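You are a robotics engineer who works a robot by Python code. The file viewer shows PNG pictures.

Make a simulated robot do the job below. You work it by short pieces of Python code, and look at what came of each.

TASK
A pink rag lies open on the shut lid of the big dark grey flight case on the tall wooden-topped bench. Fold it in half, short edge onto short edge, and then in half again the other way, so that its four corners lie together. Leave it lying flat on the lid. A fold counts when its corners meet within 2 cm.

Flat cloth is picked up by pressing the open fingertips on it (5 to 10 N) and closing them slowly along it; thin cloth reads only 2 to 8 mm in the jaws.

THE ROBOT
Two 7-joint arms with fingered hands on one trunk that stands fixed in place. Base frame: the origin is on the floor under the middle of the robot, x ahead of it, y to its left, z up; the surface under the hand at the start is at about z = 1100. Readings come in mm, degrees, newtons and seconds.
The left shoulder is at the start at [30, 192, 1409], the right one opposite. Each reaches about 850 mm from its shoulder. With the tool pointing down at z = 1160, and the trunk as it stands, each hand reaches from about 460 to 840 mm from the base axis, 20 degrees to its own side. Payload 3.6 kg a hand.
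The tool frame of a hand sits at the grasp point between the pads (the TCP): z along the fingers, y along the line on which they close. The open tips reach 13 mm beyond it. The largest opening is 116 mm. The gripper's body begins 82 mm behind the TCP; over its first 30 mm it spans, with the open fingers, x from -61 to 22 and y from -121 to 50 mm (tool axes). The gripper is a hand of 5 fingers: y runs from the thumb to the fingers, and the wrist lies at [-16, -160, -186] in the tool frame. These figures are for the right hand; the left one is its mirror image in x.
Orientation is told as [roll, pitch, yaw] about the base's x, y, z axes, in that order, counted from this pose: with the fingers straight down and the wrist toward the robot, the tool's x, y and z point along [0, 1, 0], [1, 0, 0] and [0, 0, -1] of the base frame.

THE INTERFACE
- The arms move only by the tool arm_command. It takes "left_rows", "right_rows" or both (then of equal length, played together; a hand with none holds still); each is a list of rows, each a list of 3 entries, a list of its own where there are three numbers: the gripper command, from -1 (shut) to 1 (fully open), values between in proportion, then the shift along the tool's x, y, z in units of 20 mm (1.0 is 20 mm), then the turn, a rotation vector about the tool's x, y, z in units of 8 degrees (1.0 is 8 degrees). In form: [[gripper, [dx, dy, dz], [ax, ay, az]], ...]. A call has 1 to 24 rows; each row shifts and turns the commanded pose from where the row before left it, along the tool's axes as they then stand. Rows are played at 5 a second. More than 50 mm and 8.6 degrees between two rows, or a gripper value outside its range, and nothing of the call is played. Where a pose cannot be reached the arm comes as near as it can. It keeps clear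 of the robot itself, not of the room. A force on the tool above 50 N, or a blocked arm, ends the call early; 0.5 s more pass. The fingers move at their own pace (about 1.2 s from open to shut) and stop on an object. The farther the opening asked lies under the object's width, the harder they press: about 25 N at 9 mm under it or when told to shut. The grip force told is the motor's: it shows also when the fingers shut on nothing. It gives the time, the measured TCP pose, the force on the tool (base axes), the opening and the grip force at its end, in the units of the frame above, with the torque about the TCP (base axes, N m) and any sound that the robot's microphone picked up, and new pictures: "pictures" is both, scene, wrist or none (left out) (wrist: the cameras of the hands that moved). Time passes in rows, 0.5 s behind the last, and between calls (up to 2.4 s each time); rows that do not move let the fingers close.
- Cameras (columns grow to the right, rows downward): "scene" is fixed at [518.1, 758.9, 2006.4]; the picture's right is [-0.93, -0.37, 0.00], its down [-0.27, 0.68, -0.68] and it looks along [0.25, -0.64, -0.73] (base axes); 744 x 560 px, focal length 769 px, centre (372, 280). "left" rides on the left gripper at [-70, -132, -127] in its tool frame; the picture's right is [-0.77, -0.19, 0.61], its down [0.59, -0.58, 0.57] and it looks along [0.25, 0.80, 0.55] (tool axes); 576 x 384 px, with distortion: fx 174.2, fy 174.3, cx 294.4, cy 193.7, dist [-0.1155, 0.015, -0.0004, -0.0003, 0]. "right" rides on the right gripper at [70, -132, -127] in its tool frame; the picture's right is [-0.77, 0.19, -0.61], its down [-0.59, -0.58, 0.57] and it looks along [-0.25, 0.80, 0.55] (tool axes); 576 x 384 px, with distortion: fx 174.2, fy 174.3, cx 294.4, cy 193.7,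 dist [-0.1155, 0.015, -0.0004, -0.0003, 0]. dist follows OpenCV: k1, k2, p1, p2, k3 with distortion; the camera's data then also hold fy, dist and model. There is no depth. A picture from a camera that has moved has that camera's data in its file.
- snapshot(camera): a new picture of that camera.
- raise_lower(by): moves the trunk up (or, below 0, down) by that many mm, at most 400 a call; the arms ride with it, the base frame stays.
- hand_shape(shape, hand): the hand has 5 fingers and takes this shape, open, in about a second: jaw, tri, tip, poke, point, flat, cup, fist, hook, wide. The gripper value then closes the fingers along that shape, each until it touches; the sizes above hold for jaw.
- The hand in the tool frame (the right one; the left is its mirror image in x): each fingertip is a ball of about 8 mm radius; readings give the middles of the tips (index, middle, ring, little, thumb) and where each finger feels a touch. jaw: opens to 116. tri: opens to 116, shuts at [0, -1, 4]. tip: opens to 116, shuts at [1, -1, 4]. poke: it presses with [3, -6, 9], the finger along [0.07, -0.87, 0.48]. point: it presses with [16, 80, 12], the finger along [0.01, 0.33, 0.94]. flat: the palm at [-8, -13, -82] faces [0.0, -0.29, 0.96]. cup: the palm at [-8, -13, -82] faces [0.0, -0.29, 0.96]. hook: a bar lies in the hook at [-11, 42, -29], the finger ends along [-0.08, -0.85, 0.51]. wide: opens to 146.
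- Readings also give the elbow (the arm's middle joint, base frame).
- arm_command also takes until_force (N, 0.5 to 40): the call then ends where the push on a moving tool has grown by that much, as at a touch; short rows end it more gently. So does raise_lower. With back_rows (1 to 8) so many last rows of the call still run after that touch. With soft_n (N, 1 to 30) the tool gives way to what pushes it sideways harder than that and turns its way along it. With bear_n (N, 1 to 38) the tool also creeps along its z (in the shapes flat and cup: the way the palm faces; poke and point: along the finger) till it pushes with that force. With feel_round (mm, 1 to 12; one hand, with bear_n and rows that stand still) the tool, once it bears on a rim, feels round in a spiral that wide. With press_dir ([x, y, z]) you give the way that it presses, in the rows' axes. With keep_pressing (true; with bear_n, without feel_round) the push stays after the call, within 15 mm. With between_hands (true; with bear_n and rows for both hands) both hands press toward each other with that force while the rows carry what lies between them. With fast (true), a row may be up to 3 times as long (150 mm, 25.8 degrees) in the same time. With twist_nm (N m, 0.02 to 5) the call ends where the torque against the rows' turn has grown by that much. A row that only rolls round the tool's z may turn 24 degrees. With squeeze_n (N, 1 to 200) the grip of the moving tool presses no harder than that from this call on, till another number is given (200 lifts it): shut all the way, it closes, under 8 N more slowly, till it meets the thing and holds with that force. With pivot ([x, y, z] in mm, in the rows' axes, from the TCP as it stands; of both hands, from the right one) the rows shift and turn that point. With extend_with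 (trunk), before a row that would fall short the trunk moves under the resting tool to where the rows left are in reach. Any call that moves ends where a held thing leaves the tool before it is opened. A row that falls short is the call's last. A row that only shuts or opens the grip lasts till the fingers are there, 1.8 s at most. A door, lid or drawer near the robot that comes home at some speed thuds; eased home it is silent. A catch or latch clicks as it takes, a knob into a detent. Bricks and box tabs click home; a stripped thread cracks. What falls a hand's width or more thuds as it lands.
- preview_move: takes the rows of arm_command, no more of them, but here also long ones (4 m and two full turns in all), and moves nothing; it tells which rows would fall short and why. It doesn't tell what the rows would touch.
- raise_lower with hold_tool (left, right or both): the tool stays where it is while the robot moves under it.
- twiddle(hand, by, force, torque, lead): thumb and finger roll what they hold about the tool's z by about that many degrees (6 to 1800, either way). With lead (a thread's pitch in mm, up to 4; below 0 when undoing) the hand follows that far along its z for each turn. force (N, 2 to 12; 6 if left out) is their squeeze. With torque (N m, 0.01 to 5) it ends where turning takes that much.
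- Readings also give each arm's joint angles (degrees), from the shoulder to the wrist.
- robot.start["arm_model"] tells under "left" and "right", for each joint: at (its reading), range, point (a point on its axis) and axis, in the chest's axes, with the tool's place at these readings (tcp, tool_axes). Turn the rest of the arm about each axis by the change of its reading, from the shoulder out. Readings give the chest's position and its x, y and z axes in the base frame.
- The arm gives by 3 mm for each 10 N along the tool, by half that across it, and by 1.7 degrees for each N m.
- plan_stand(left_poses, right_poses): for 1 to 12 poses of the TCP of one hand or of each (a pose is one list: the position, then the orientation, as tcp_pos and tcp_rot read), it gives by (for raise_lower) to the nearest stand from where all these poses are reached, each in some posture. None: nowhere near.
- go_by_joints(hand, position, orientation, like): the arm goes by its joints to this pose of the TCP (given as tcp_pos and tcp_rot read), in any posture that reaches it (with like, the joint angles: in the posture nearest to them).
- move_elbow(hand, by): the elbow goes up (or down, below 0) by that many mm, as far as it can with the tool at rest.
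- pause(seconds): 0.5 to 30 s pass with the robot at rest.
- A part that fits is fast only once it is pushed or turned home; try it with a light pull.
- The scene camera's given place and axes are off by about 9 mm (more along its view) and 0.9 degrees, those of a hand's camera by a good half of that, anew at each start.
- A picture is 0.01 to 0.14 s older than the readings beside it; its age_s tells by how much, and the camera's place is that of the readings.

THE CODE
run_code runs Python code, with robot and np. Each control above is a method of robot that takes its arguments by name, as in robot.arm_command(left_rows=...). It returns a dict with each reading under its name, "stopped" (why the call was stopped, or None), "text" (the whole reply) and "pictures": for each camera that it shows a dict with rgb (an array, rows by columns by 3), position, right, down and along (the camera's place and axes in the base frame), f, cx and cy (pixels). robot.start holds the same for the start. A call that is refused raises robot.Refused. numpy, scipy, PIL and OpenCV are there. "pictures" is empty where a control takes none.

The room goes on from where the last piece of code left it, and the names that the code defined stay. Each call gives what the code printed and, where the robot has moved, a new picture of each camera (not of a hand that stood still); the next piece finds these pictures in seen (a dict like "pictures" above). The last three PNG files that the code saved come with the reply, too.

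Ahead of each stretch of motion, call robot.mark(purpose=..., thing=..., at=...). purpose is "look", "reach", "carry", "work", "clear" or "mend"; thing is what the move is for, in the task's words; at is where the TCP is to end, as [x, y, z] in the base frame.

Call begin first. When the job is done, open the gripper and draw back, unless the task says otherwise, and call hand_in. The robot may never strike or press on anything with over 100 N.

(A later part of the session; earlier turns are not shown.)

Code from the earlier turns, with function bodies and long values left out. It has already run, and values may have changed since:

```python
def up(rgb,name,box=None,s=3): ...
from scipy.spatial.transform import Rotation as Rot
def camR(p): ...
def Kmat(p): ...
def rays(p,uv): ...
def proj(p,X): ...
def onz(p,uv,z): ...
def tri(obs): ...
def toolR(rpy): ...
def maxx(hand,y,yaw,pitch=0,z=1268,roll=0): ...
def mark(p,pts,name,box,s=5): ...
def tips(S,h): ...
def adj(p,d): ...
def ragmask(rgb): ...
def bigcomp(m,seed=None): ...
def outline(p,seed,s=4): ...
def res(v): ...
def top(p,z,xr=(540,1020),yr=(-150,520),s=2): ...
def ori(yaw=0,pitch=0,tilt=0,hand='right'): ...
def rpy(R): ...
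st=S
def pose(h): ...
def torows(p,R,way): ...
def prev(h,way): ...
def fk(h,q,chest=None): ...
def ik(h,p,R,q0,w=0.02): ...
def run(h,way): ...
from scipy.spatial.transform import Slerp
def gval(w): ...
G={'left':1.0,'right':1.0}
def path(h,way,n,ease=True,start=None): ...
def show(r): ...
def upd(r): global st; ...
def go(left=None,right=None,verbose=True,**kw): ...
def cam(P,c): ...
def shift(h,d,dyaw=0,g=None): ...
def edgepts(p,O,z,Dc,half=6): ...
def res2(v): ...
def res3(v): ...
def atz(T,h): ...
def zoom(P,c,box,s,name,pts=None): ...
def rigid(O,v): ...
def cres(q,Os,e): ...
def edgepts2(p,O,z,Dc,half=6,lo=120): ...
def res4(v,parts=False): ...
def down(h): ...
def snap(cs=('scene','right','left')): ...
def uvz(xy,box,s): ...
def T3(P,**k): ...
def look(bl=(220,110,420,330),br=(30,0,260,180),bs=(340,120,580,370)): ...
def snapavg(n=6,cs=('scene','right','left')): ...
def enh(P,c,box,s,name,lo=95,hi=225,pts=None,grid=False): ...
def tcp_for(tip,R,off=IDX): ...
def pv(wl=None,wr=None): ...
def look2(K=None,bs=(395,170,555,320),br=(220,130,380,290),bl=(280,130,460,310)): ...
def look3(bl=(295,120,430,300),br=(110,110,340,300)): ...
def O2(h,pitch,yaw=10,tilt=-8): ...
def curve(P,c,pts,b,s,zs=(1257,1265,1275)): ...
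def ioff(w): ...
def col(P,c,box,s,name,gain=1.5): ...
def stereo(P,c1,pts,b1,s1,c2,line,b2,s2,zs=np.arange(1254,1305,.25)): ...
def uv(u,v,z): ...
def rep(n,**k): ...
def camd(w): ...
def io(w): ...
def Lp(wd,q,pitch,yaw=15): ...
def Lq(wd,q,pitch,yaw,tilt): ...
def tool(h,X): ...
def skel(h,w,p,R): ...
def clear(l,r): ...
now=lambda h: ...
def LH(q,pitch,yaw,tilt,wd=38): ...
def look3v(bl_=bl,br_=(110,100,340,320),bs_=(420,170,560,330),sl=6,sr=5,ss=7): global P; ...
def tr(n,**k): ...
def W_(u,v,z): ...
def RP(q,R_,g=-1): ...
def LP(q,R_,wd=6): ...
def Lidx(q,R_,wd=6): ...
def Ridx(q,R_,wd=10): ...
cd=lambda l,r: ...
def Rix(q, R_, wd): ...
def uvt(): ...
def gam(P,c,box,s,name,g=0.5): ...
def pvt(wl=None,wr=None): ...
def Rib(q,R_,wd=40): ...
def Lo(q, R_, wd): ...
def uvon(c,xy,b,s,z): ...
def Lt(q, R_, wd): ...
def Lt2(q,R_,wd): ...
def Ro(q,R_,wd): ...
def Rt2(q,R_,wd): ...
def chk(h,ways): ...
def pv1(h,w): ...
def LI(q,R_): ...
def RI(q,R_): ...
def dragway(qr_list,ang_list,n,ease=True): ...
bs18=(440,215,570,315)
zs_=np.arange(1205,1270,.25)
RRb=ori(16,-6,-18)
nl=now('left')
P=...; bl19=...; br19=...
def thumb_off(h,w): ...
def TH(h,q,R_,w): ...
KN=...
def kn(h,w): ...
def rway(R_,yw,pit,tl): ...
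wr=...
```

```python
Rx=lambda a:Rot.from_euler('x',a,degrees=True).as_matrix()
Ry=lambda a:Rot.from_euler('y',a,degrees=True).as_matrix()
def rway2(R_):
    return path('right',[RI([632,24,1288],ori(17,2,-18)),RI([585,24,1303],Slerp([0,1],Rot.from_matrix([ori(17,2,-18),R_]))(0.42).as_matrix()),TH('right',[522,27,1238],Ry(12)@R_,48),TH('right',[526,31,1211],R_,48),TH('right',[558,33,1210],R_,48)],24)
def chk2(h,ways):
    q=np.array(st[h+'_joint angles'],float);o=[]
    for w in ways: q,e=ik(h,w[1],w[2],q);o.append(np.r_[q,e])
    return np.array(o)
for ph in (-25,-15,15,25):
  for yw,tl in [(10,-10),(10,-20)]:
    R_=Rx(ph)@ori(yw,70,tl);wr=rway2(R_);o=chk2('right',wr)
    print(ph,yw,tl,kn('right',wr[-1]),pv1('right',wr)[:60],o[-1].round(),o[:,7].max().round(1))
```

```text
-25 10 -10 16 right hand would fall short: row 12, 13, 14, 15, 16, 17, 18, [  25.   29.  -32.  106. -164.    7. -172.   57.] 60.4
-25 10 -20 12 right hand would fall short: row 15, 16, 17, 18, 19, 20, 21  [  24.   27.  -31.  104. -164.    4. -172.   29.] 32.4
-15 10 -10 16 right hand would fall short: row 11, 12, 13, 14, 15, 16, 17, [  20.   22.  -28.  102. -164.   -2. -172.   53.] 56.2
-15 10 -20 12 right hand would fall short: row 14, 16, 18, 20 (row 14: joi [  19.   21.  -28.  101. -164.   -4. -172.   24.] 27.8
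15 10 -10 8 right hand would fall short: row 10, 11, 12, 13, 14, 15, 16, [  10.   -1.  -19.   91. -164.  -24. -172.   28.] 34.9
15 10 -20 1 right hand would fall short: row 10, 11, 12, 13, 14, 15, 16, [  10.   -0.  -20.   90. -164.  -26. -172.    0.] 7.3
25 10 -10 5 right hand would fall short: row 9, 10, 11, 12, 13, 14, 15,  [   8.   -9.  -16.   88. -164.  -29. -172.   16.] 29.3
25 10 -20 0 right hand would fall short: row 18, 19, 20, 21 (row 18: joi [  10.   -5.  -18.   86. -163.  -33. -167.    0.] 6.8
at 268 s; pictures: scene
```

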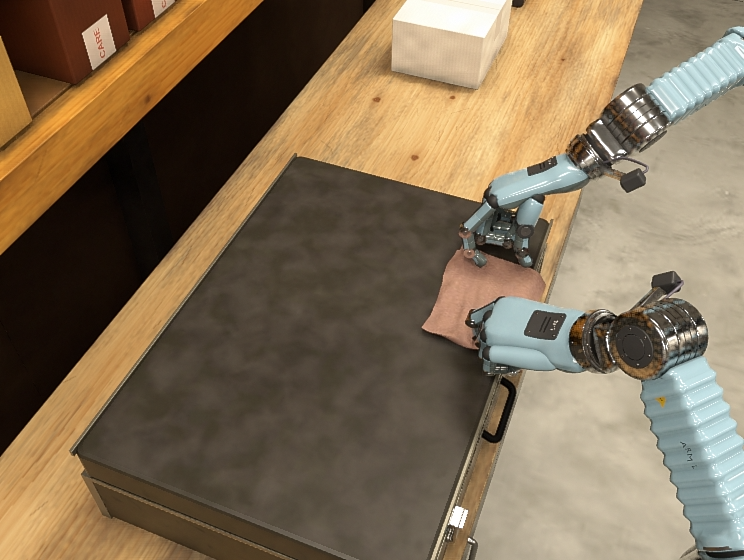

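```python
RG=ori(8,70,-10)
pre=TH('right',[500,5,1235],ori(8,62,-10),48)
qn,e=ik('right',pre[1],pre[2],np.array([18,35,-22,115,5,0,30.]));print(qn.round(),e)
up_=RI([625,-15,1320],ori(17,10,-18))
q0,e=ik('right',up_[1],up_[2],np.array(st['right_joint angles'],float));print(q0.round(),e)
for s in np.linspace(0,1,11):
    a,b,_=fk('right',q0+(qn-q0)*s);S_=skel('right',48,a,b)
    line=up_[1]+(pre[1]-up_[1])*s
    print(round(s,1),a.round(),'dev',round(np.linalg.norm(a-line)),'minz over case',(S_[S_[:,0]+S_[:,3]>560][:,2].min() if (S_[:,0]+S_[:,3]>560).any() else 0).__round__(),'maxy',S_[:,1].max().round(),'clear L',clear(now('left'),(gval(48),a,b))[0])
```

```text
[ -3.  -5. -21. 120. -18.  -9.  16.] 0.014829316332993392
[  85.   64.  -74.  108. -126.   40. -107.] 0.014230244055402113
0.0 [ 597.  -25. 1319.] dev 0 minz over case 1311 maxy -13.0 clear L 147
0.1 [ 532.   60. 1282.] dev 104 minz over case 1278 maxy 73.0 clear L 76
0.2 [ 470.  126. 1280.] dev 184 minz over case 0 maxy 142.0 clear L 18
0.3 [ 424.  169. 1304.] dev 237 minz over case 0 maxy 189.0 clear L 35
0.4 [ 403.  188. 1339.] dev 260 minz over case 0 maxy 213.0 clear L 38
0.5 [ 406.  184. 1372.] dev 257 minz over case 0 maxy 221.0 clear L 6
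0.6 [ 427.  163. 1389.] dev 231 minz over case 0 maxy 209.0 clear L -3
0.7 [ 458.  130. 1385.] dev 187 minz over case 0 maxy 177.0 clear L -1
0.8 [ 486.   90. 1360.] dev 130 minz over case 0 maxy 131.0 clear L 6
0.9 [ 506.   47. 1318.] dev 67 minz over case 0 maxy 71.0 clear L 66
1.0 [ 512.    5. 1266.] dev 0 minz over case 0 maxy 26.0 clear L 140
at 268 s; pictures: none, as the robot has not moved
```

```python
def foldway(h,Rg,y0,y1,x1,rot):
    o=[]
    for f,x,z in [(0.0,548,1268),(0.25,560,1305),(0.55,595,1332),(0.8,635,1315),(1,x1,1274)]:
        o.append(RP([x,y0+(y1-y0)*f,z],Ry(rot*f)@Rg))
    return o
for pit,yw,tl in [(72,10,-25),(72,12,-26),(70,14,-25),(74,10,-28)]:
    RG=ori(yw,pit,tl)
    a=rway(RG,yw,pit,tl)
    wr=a[1::2]+path('right',foldway('right',RG,30,18,660,pit+17),12,start=(a[-1][1],a[-1][2]))
    print(pit,yw,tl,kn('right',a[-1]),pv1('right',a)[:60],'|',pv1('right',wr))
RGl=O2('left',62,8,-12)
a=path('left',[LI([580,164,1288],O2('left',3,8,-15)),LI([560,164,1300],O2('left',30,8,-14)),TH('left',[515,164,1248],O2('left',52,8,-12),40),TH('left',[522,164,1224],RGl,40),TH('left',[555,164,1224],RGl,40)],24)
wl=a[1::2]+path('left',foldway('left',RGl,164,155,662,79),12,start=(a[-1][1],a[-1][2]))
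print(pv1('left',a),pv1('left',wl),kn('left',a[-1]))
```

```text
72 10 -25 9 every row is in reach | right hand would fall short: row 18, 19, 20 (row 18: joint 5, 7 at its end (1 is at the shoulder); short by 17
72 12 -26 5 every row is in reach | every row is in reach
70 14 -25 3 every row is in reach | every row is in reach
74 10 -28 7 every row is in reach | every row is in reach
every row is in reach every row is in reach 16
at 268 s; pictures: scene
```

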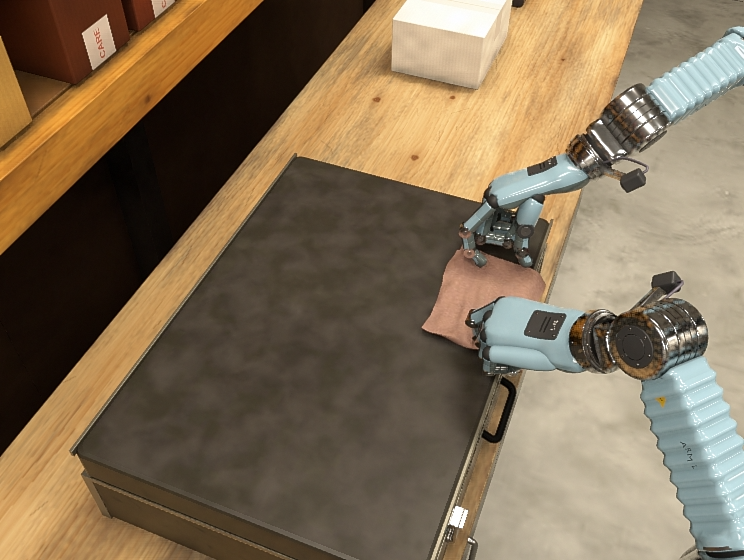

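```python
RG=ori(10,74,-28);RGl=O2('left',62,8,-12)
iL=np.array(st['left_fingertips'][0]);iR=np.array(st['right_fingertips'][0])
wr=path('right',[RI([638,25,1288],ori(17,0,-18)),RI([585,24,1312],ori(16,30,-22)),TH('right',[508,24,1242],ori(12,60,-27),48),TH('right',[520,29,1215],RG,48)],21)
wl=path('left',[LI([583,164,1290],O2('left',2,8,-15)),LI([556,164,1308],O2('left',28,8,-14)),TH('left',[506,164,1252],O2('left',52,8,-12),40),TH('left',[518,164,1229],RGl,40)],21)
for l,r in list(zip(wl,wr))[::2]:
    print(*[(w[1]+w[2]@o).round()[[0,2]] for w,o in ((l,[0,28,4]),(l,[0,-29,4]),(r,[0,31,4]),(r,[0,-33,4]))],cd(l,r),kn('right',r))
if pv(wl,wr):
    robot.mark(purpose='reach',thing='near corners of the pink rag',at=wr[-1][1].round().tolist())
    r=go(left=wl,right=wr,verbose=False);print(tips(st,'left')[[0,4]],tips(st,'right')[[0,4]],st['right_joint angles'])
    bl20=(250,120,470,290);br20=(130,110,350,290);bs20=(410,230,600,390)
    P=snapavg(8);col(P,'right',br20,5,'/tmp/r.png',1.5);col(P,'left',bl20,5,'/tmp/l.png');col(P,'scene',bs20,5.5,'/tmp/s.png')
```

```text
[ 588. 1274.] [ 531. 1276.] [ 642. 1276.] [ 581. 1280.] 155 41
[ 585. 1290.] [ 528. 1287.] [ 637. 1291.] [ 576. 1289.] 162 52
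[ 579. 1296.] [ 523. 1287.] [ 626. 1299.] [ 566. 1288.] 167 55
[ 571. 1301.] [ 517. 1286.] [ 610. 1306.] [ 551. 1286.] 172 56
[ 563. 1306.] [ 511. 1284.] [ 591. 1312.] [ 536. 1283.] 177 54
[ 556. 1309.] [ 507. 1280.] [ 574. 1314.] [ 525. 1276.] 178 55
[ 549. 1308.] [ 505. 1272.] [ 557. 1310.] [ 513. 1264.] 174 55
[ 544. 1302.] [ 504. 1261.] [ 543. 1302.] [ 507. 1250.] 168 55
[ 540. 1296.] [ 506. 1251.] [ 538. 1294.] [ 510. 1238.] 163 53
[ 542. 1288.] [ 512. 1239.] [ 537. 1285.] [ 515. 1225.] 159 45
[ 544. 1279.] [ 518. 1229.] [ 537. 1276.] [ 520. 1215.] 156 37
['every row is in reach']
stopped None; time_s 273.4; left_tcp_pos [529.3, 165.1, 1253.7]; left_tcp_rot [-12.0, -61.6, -7.8]; left_wrist_force [-0.4, -0.2, -0.5]; left_gripper_width 40.0; left_grasp_force 0.0; right_tcp_pos [527.1, 27.0, 1246.7]; right_tcp_rot [28.1, -73.6, 10.1]; right_wrist_force [0.2, 0.3, -0.7]; right_gripper_width 47.3; right_grasp_force 0.0; 
[[ 545.5  161.7 1275.5]
 [ 519.9  165.3 1227. ]] [[ 538.5   30.2 1274.6]
 [ 521.4   28.7 1215.1]] [9.8, 13.7, -26.8, 99.0, -165.0, -22.8, -168.9]
at 273 s; pictures: scene, right, left, r.png, l.png, s.png
```

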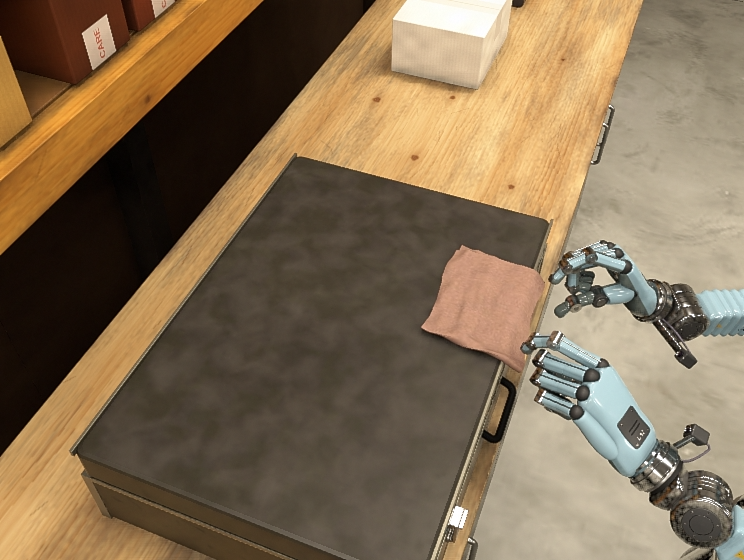

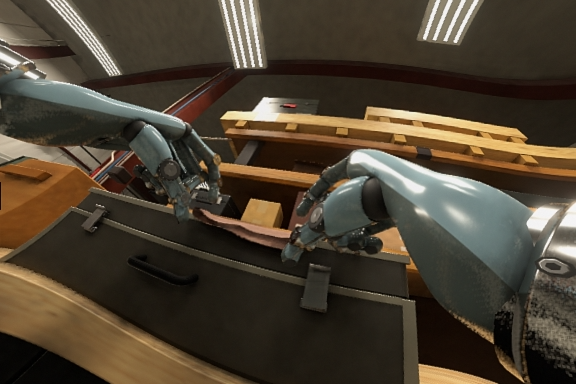

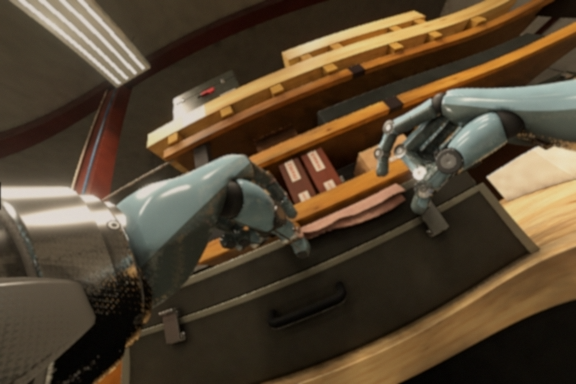

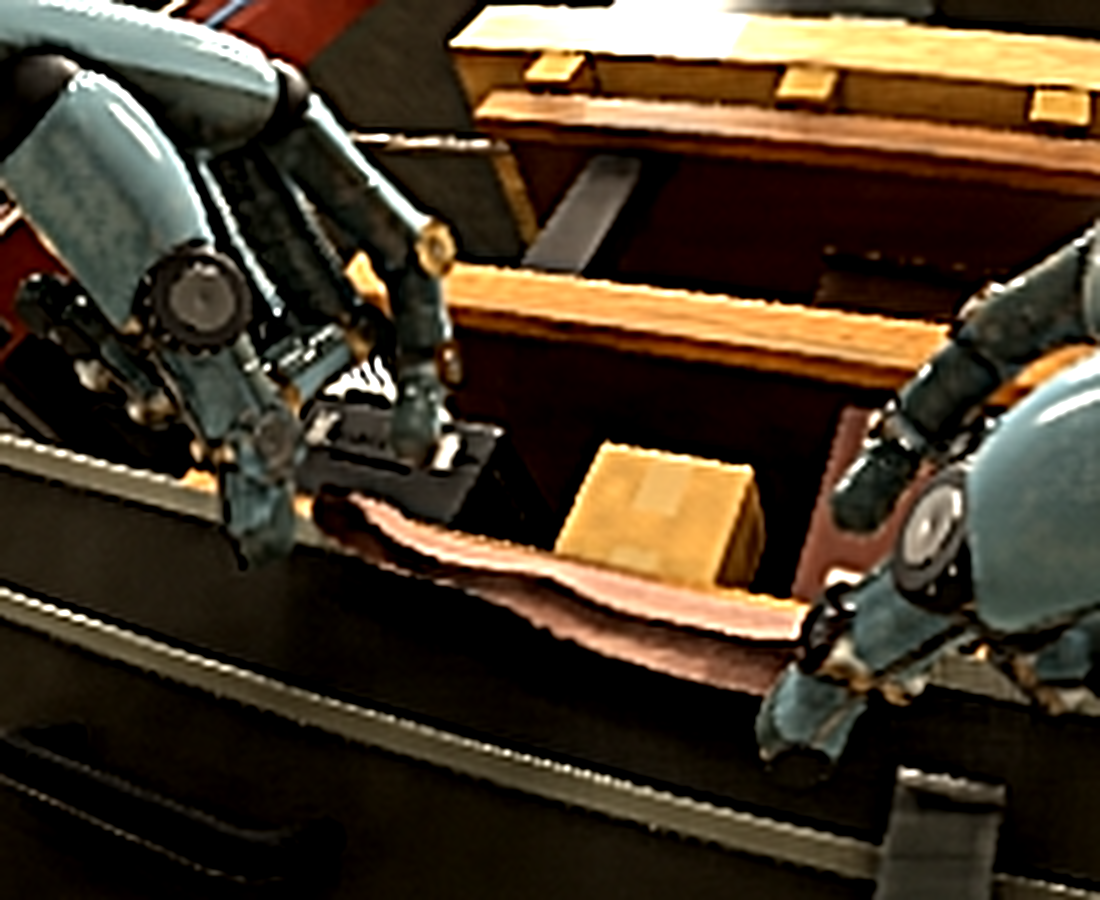

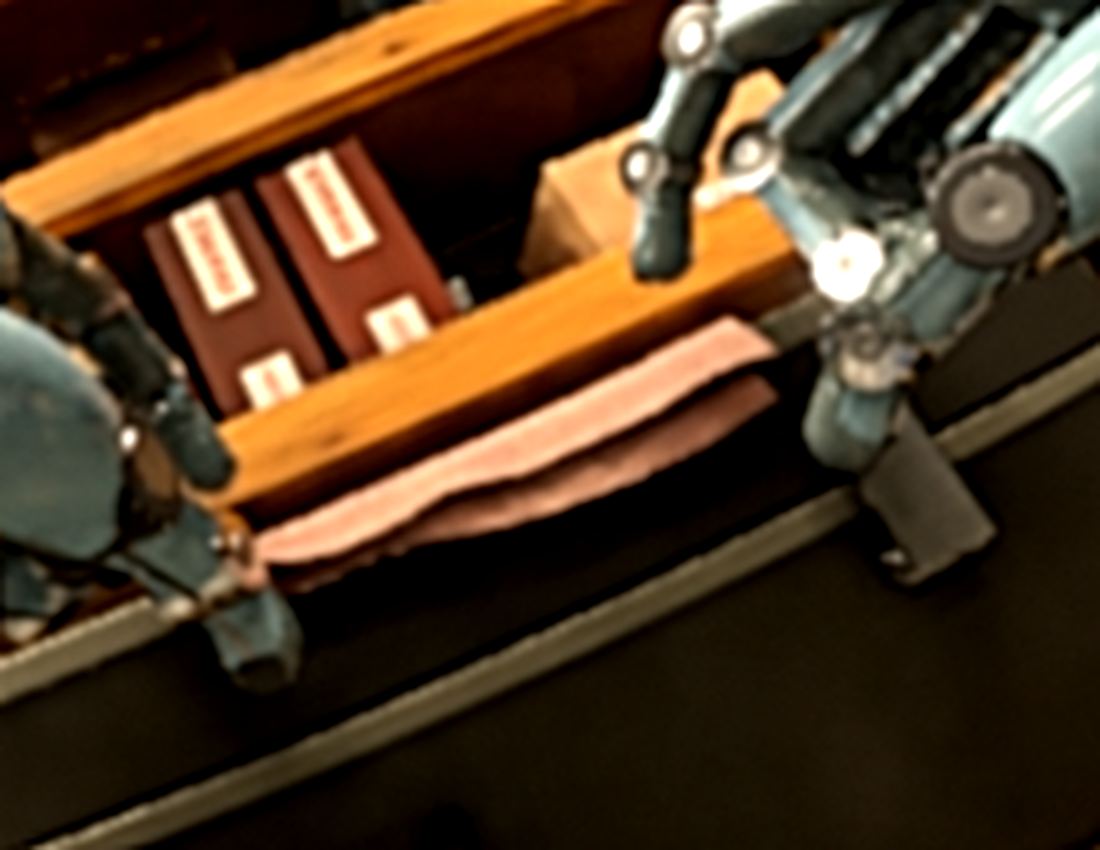

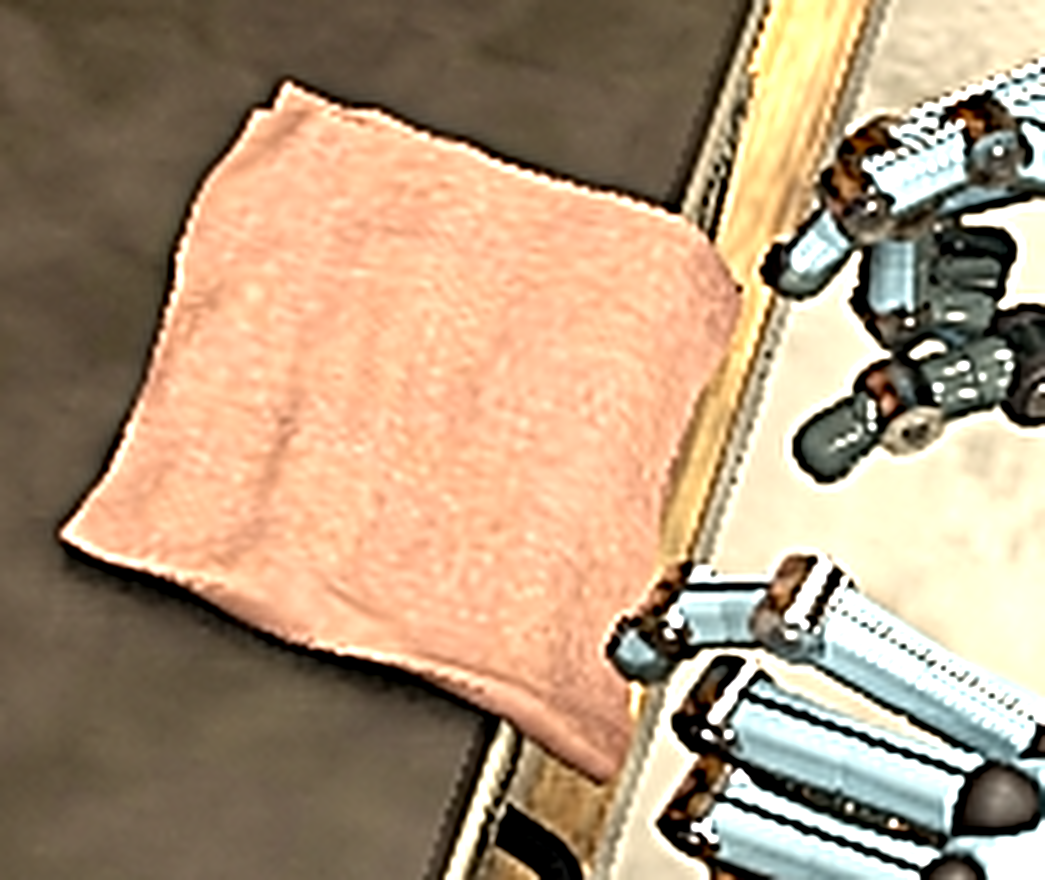

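```python
Ni=tr('near inner',left=((778,352),bl20,5),scene=((742,292),bs20,5.5))
for c in ('left','right'): print(cam(P,c)['position'])
def onx(c,xy,b,s,x):
    p0=cam(P,c)['position'];q=onz(cam(P,c),uvz(xy,b,s),p0[2]+50)[0];return (p0+(q-p0)*(x-p0[0])/(q[0]-p0[0])).round(1)
for x in (548,554,560): print(x,'outer corner',onx('left',(780,397),bl20,5,x),'edge',onx('left',(730,437),bl20,5,x),onx('left',(650,476),bl20,5,x),'R',onx('right',(765,695),br20,5,x),onx('right',(650,672),br20,5,x))
tr('crease corner',right=((315,510),br20,5),scene=((612,783),bs20,5.5))
for x in (542,546): print(x,[onx('right',xy,br20,5,x) for xy in [(335,492),(325,532),(370,560),(430,582)]])
tr('latch top left',right=((900,770),br20,5),left=((862,485),bl20,5))
A_=tr('A',scene=((287,78),bs20,5.5),left=((287,78),bl20,5)) if False else onz(cam(P,'scene'),uvz((287,78),bs20,5.5),1259.7)[0]
B_=onz(cam(P,'scene'),uvz((252,110),bs20,5.5),1260.1)[0];C_=onz(cam(P,'scene'),uvz((60,535),bs20,5.5),1267)[0];print(A_,B_,C_,np.linalg.norm(A_-B_))
gam(P,'left',(370,150,450,230),12,'/tmp/l.png',0.6);gam(P,'right',(170,180,330,290),7,'/tmp/r.png',0.55)
```

```text
near inner [ 551.9   12.7 1241.4] 0.4 u,v 523.3 175.5
[ 334.5  145.6 1200.5]
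[ 359.6    3.5 1165.7]
548 outer corner [ 548.    22.2 1230. ] edge [ 548.    39.3 1226.7] [ 548.    62.1 1226.7] R [ 548.    43.3 1229.1] [ 548.    70.8 1228.4]
554 outer corner [ 554.    18.8 1230.8] edge [ 554.    36.3 1227.4] [ 554.    59.7 1227.4] R [ 554.    44.6 1231.1] [ 554.    72.9 1230.4]
560 outer corner [ 560.    15.3 1231.7] edge [ 560.    33.3 1228.1] [ 560.    57.4 1228.1] R [ 560.    45.9 1233.2] [ 560.    75.1 1232.4]
crease corner [ 544.6  177.8 1247.7] 0.9 u,v 467.5 331.1
542 [array([ 542. ,  171.7, 1253.4]), array([ 542. ,  167.1, 1241.6]), array([ 542. ,  149.8, 1237.1]), array([ 542. ,  130.7, 1235.2])]
546 [array([ 546. ,  175.4, 1255.4]), array([ 546. ,  170.7, 1243.2]), array([ 546. ,  153. , 1238.6]), array([ 546. ,  133.5, 1236.7])]
latch top left [ 546.1   13.9 1210.3] 7.3 u,v 517.4 174.9
[ 677.7   -0.3 1259.7] [ 682.5   14.8 1260.1] [ 680.   172.9 1267. ] 15.867508712720754
at 273 s; pictures: l.png, r.png
```

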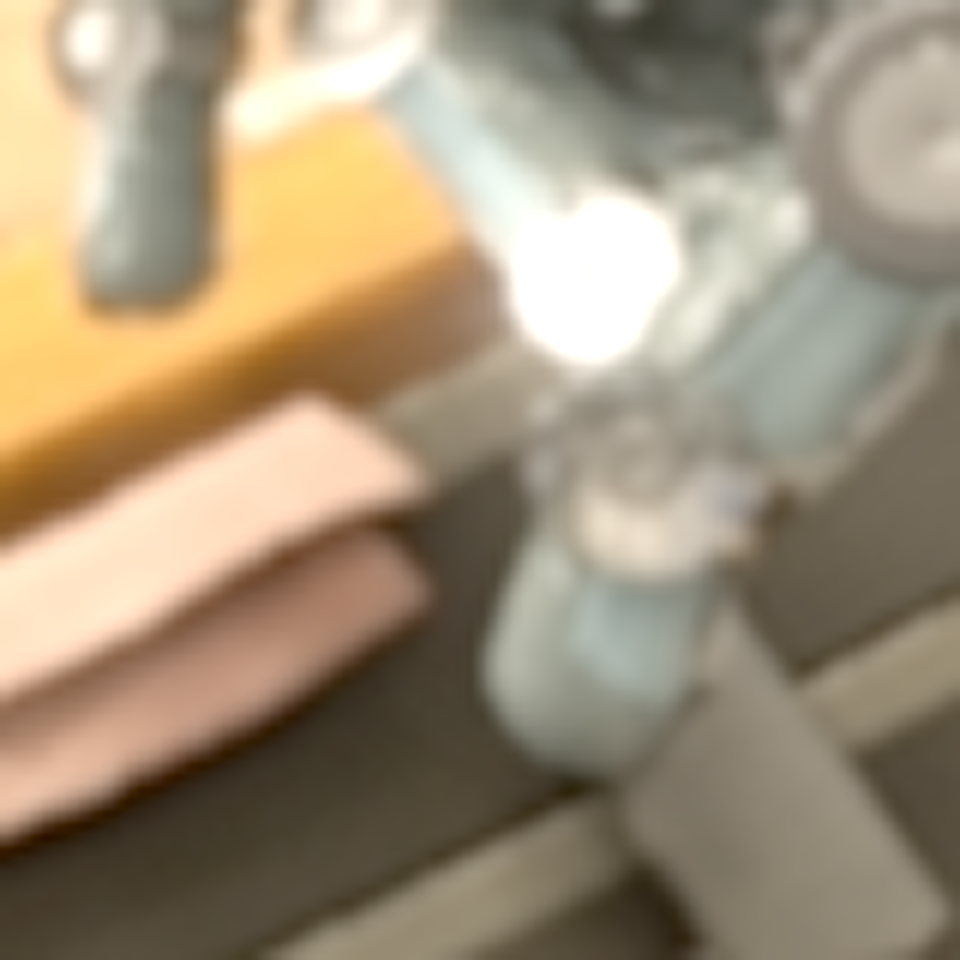

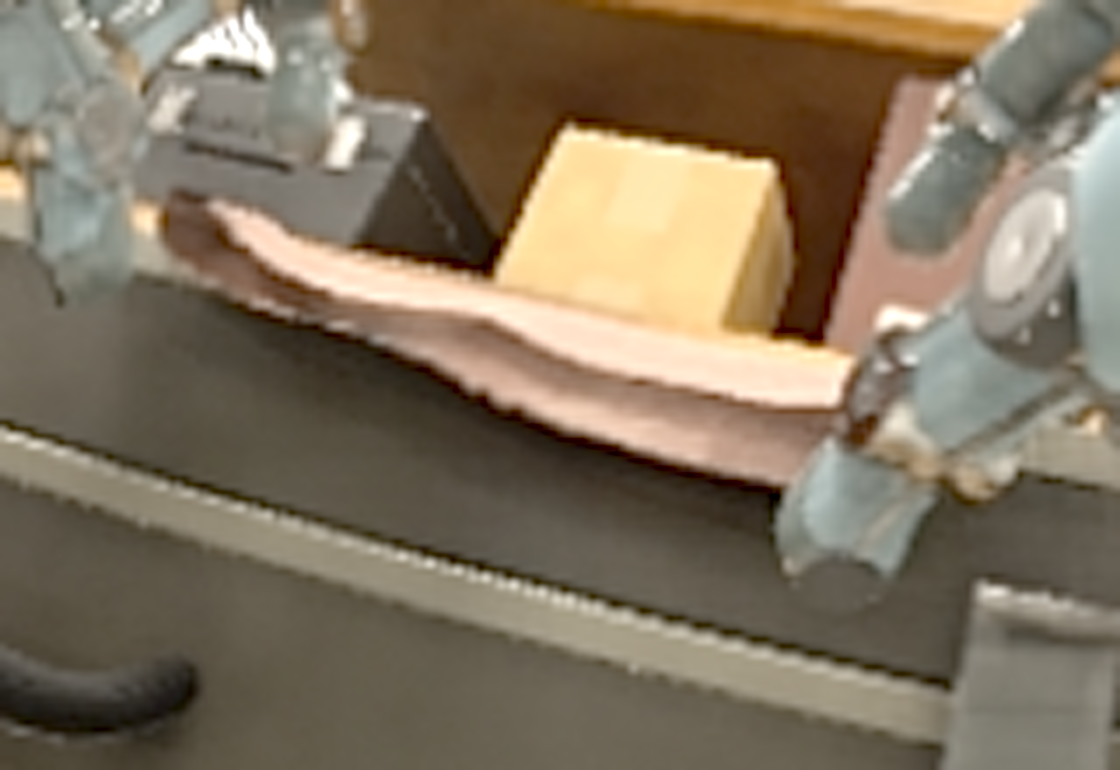

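```python
def TT(h,q,R_,w,dw=None):
    # thumb ball at q, using the measured thumb place in the tool frame, shifted for a change of opening
    t=np.array(st[h+'_fingertips'][4],float);t[1]-=(w-st[h+'_gripper_width'])/2
    return (gval(w),np.array(q,float)-R_@t,R_)
RG=pose('right')[1];RGl=pose('left')[1]
wr=path('right',[TT('right',[538,32,1212],RG,48),TT('right',[556.5,33,1211.5],RG,48)],7)
wl=path('left',[TT('left',[536,164,1223],RGl,40),TT('left',[552,163,1222],RGl,40)],7)
print(kn('right',wr[-1]),kn('left',wl[-1]))
if pv(wl,wr):
    r=go(left=wl,right=wr,verbose=False,until_force=4);print(tips(st,'left')[[0,4]],tips(st,'right')[[0,4]],st['right_joint angles'])
    bl21=(360,140,470,250);br21=(150,150,340,290)
    P=snapavg(8);gam(P,'right',br21,6,'/tmp/r.png',0.6);gam(P,'left',bl21,9,'/tmp/l.png',0.6);col(P,'scene',(490,245,600,385),7,'/tmp/s.png')
```

```text
8 19
['every row is in reach']
stopped None; time_s 275.4; left_tcp_pos [561.6, 163.0, 1249.5]; left_tcp_rot [-12.0, -61.7, -7.9]; left_wrist_force [-0.3, 0.5, 0.7]; left_gripper_width 40.0; left_grasp_force 0.0; right_tcp_pos [560.3, 31.2, 1242.8]; right_tcp_rot [28.2, -73.7, 10.0]; right_wrist_force [-0.8, 0.1, 0.2]; right_gripper_width 47.3; right_grasp_force 0.1; 
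[[ 577.7  159.6 1271.3]
 [ 552.3  163.2 1222.8]] [[ 571.7   34.4 1270.7]
 [ 554.6   32.9 1211.2]] [15.6, 12.9, -26.4, 90.8, -164.3, -25.4, -167.6]
at 275 s; pictures: scene, right, left, r.png, l.png, s.png
```

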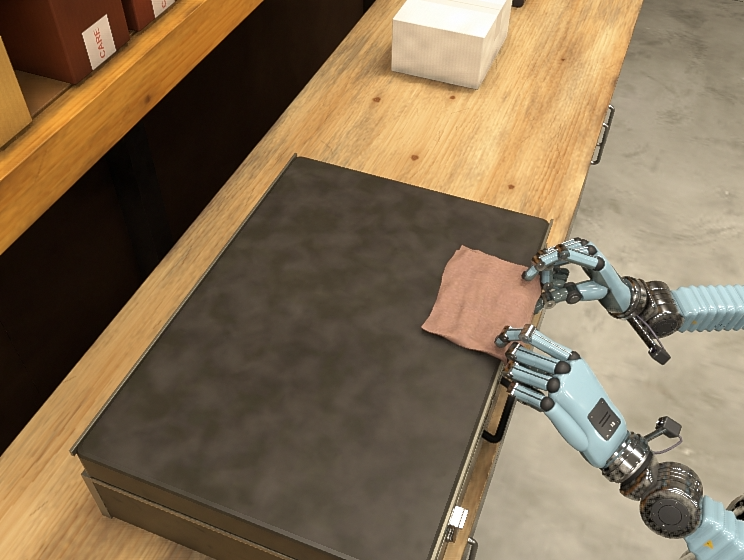

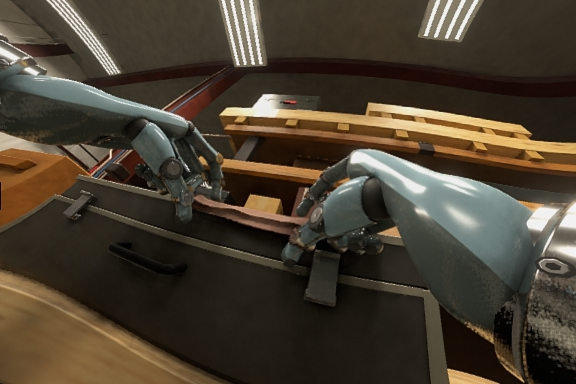

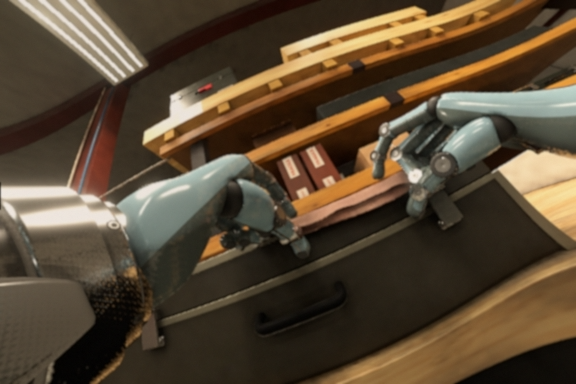

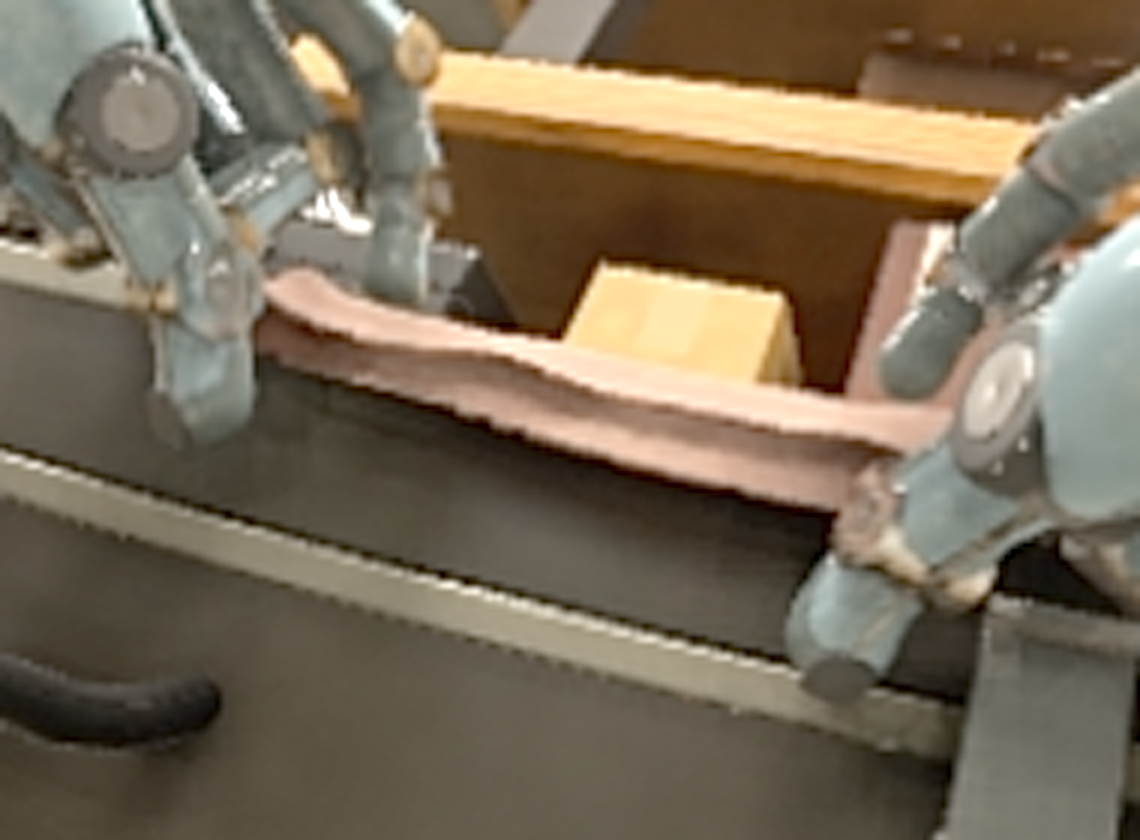

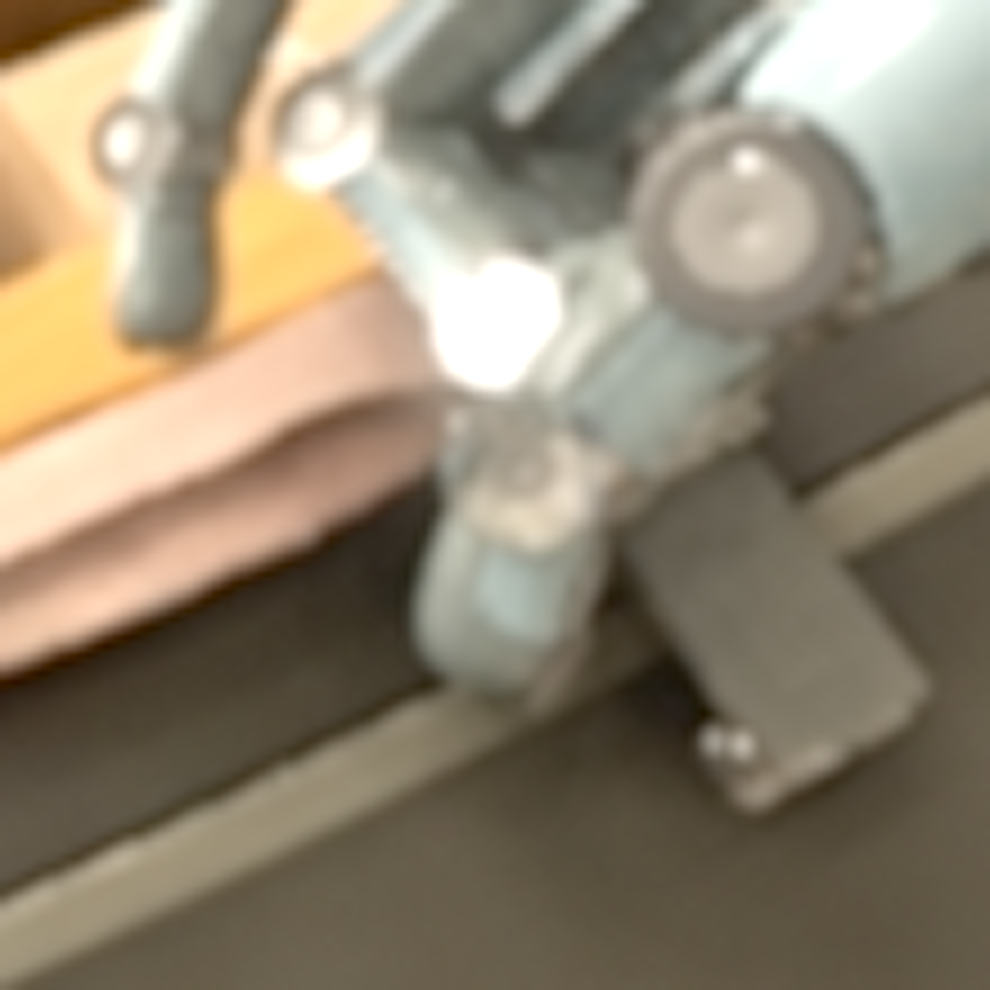

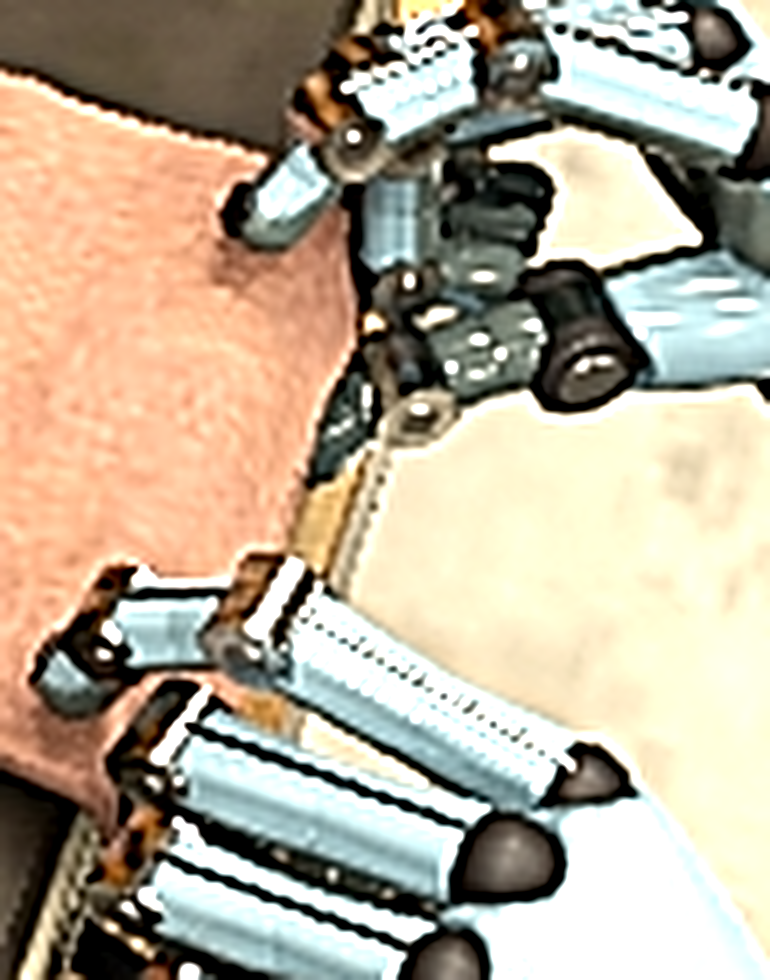

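```python
bs21=(490,245,600,385)
ip=tr('R thumb IP disc',left=((520,465),bl21,9),right=((868,505),br21,6),scene=((420,418),bs21,7))
mp=tr('R thumb MP disc',left=((745,220),bl21,9),right=((1000,400),br21,6),scene=((592,367),bs21,7))
md=tr('R middle DIP',left=((495,320),bl21,9),scene=((408,285),bs21,7))
p,R=pose('right');print('tool',[(R.T@(x-p)).round(1) for x in (ip,mp,md)],st['right_fingertips'])
for x in (550,553,556,559,562): print(x,onx('left',(435,465),bl21,9,x),onx('left',(380,497),bl21,9,x),onx('left',(300,545),bl21,9,x),'R',onx('right',(835,514),br21,6,x),onx('right',(780,505),br21,6,x))
print(tips(st,'right'))
```

```text
R thumb IP disc [ 536.3   31.  1223.1] 0.9 u,v 503.0 188.3
R thumb MP disc [ 508.    12.7 1229.6] 1.0 u,v 481.4 162.5
R middle DIP [ 546.2   14.9 1241.3] 0.0 u,v 517.2 175.9
tool [array([ 11.6, -25.5, -13.3]), array([ 15. , -28. , -47.3]), array([ -4.5,  -6.1, -20.2])] [[-0.6, 30.1, 3.6], [-10.3, -20.3, -40.4], [-25.0, -26.7, -50.5], [-37.0, -29.3, -60.1], [0.6, -31.8, 4.6]]
550 [ 550.    30.7 1229.4] [ 550.    39.1 1228.8] [ 550.    51.1 1227.9] R [ 550.    37.9 1227.6] [ 550.    47.  1227.2]
553 [ 553.    28.9 1229.9] [ 553.    37.4 1229.4] [ 553.    49.6 1228.4] R [ 553.    38.5 1228.9] [ 553.    47.8 1228.5]
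556 [ 556.    27.  1230.4] [ 556.    35.7 1229.9] [ 556.    48.1 1228.9] R [ 556.    39.1 1230.2] [ 556.    48.5 1229.8]
559 [ 559.    25.2 1230.9] [ 559.    34.  1230.4] [ 559.    46.6 1229.4] R [ 559.    39.7 1231.4] [ 559.    49.3 1231. ]
562 [ 562.    23.3 1231.5] [ 562.    32.2 1230.9] [ 562.    45.  1229.9] R [ 562.    40.3 1232.7] [ 562.    50.1 1232.3]
[[ 571.7   34.4 1270.7]
 [ 530.5   -2.7 1231.9]
 [ 530.   -20.7 1226.3]
 [ 529.3  -36.2 1224.6]
 [ 554.6   32.9 1211.2]]
at 275 s; pictures: none, as the robot has not moved
```

```python
for o_ in [(4,75,-14),(6,76,-17),(8,76,-20)]:
    RG2=ori(*o_)
    wr=path('right',[TT('right',[560,32,1218],RG2,44),TT('right',[559,31,1227],RG2,38),TT('right',[553,30,1237],RG2,32),TT('right',[548,30,1245],RG2,30)],10,ease=False)
    t_=pv1('right',wr);print(o_,t_,[kn('right',w) for w in wr])
    if 'short' not in t_: break
wl=path('left',[TT('left',[555,163,1229],RGl,38),TT('left',[554,163,1238],RGl,33),TT('left',[552,163,1247],RGl,28)],10,ease=False)
print([cd(l,r) for l,r in zip(wl,wr)])
if pv(wl,wr):
    r=go(left=wl,right=wr,verbose=False,until_force=5);print(tips(st,'left')[[0,4]],tips(st,'right')[[0,4]],st['right_joint angles'])
    P=snapavg(8);gam(P,'right',br21,6,'/tmp/r.png',0.6);gam(P,'left',bl21,9,'/tmp/l.png',0.6);col(P,'scene',bs21,7,'/tmp/s.png')
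```

```text
(4, 75, -14) every row is in reach [9, 10, 11, 12, 13, 15, 17, 19, 25, 36]
[145, 140, 134, 129, 124, 119, 115, 110, 106, 102]
['every row is in reach']
stopped None; time_s 279.2; left_tcp_pos [557.5, 163.5, 1267.6]; left_tcp_rot [-12.0, -61.7, -7.7]; left_wrist_force [0.0, -0.5, 0.5]; left_gripper_width 25.9; left_grasp_force 0.1; right_tcp_pos [556.6, 16.6, 1265.6]; right_tcp_rot [26.2, -73.9, 7.3]; right_wrist_force [0.8, 0.7, 0.6]; right_gripper_width 30.4; right_grasp_force 0.1; 
[[ 572.8  160.4 1284.7]
 [ 549.   162.5 1244.7]] [[ 567.4   20.2 1286.4]
 [ 552.4   19.2 1241.3]] [12.4, 10.5, -22.9, 97.9, -164.5, -19.3, -172.3]
at 279 s; pictures: scene, right, left, r.png, l.png, s.png
```

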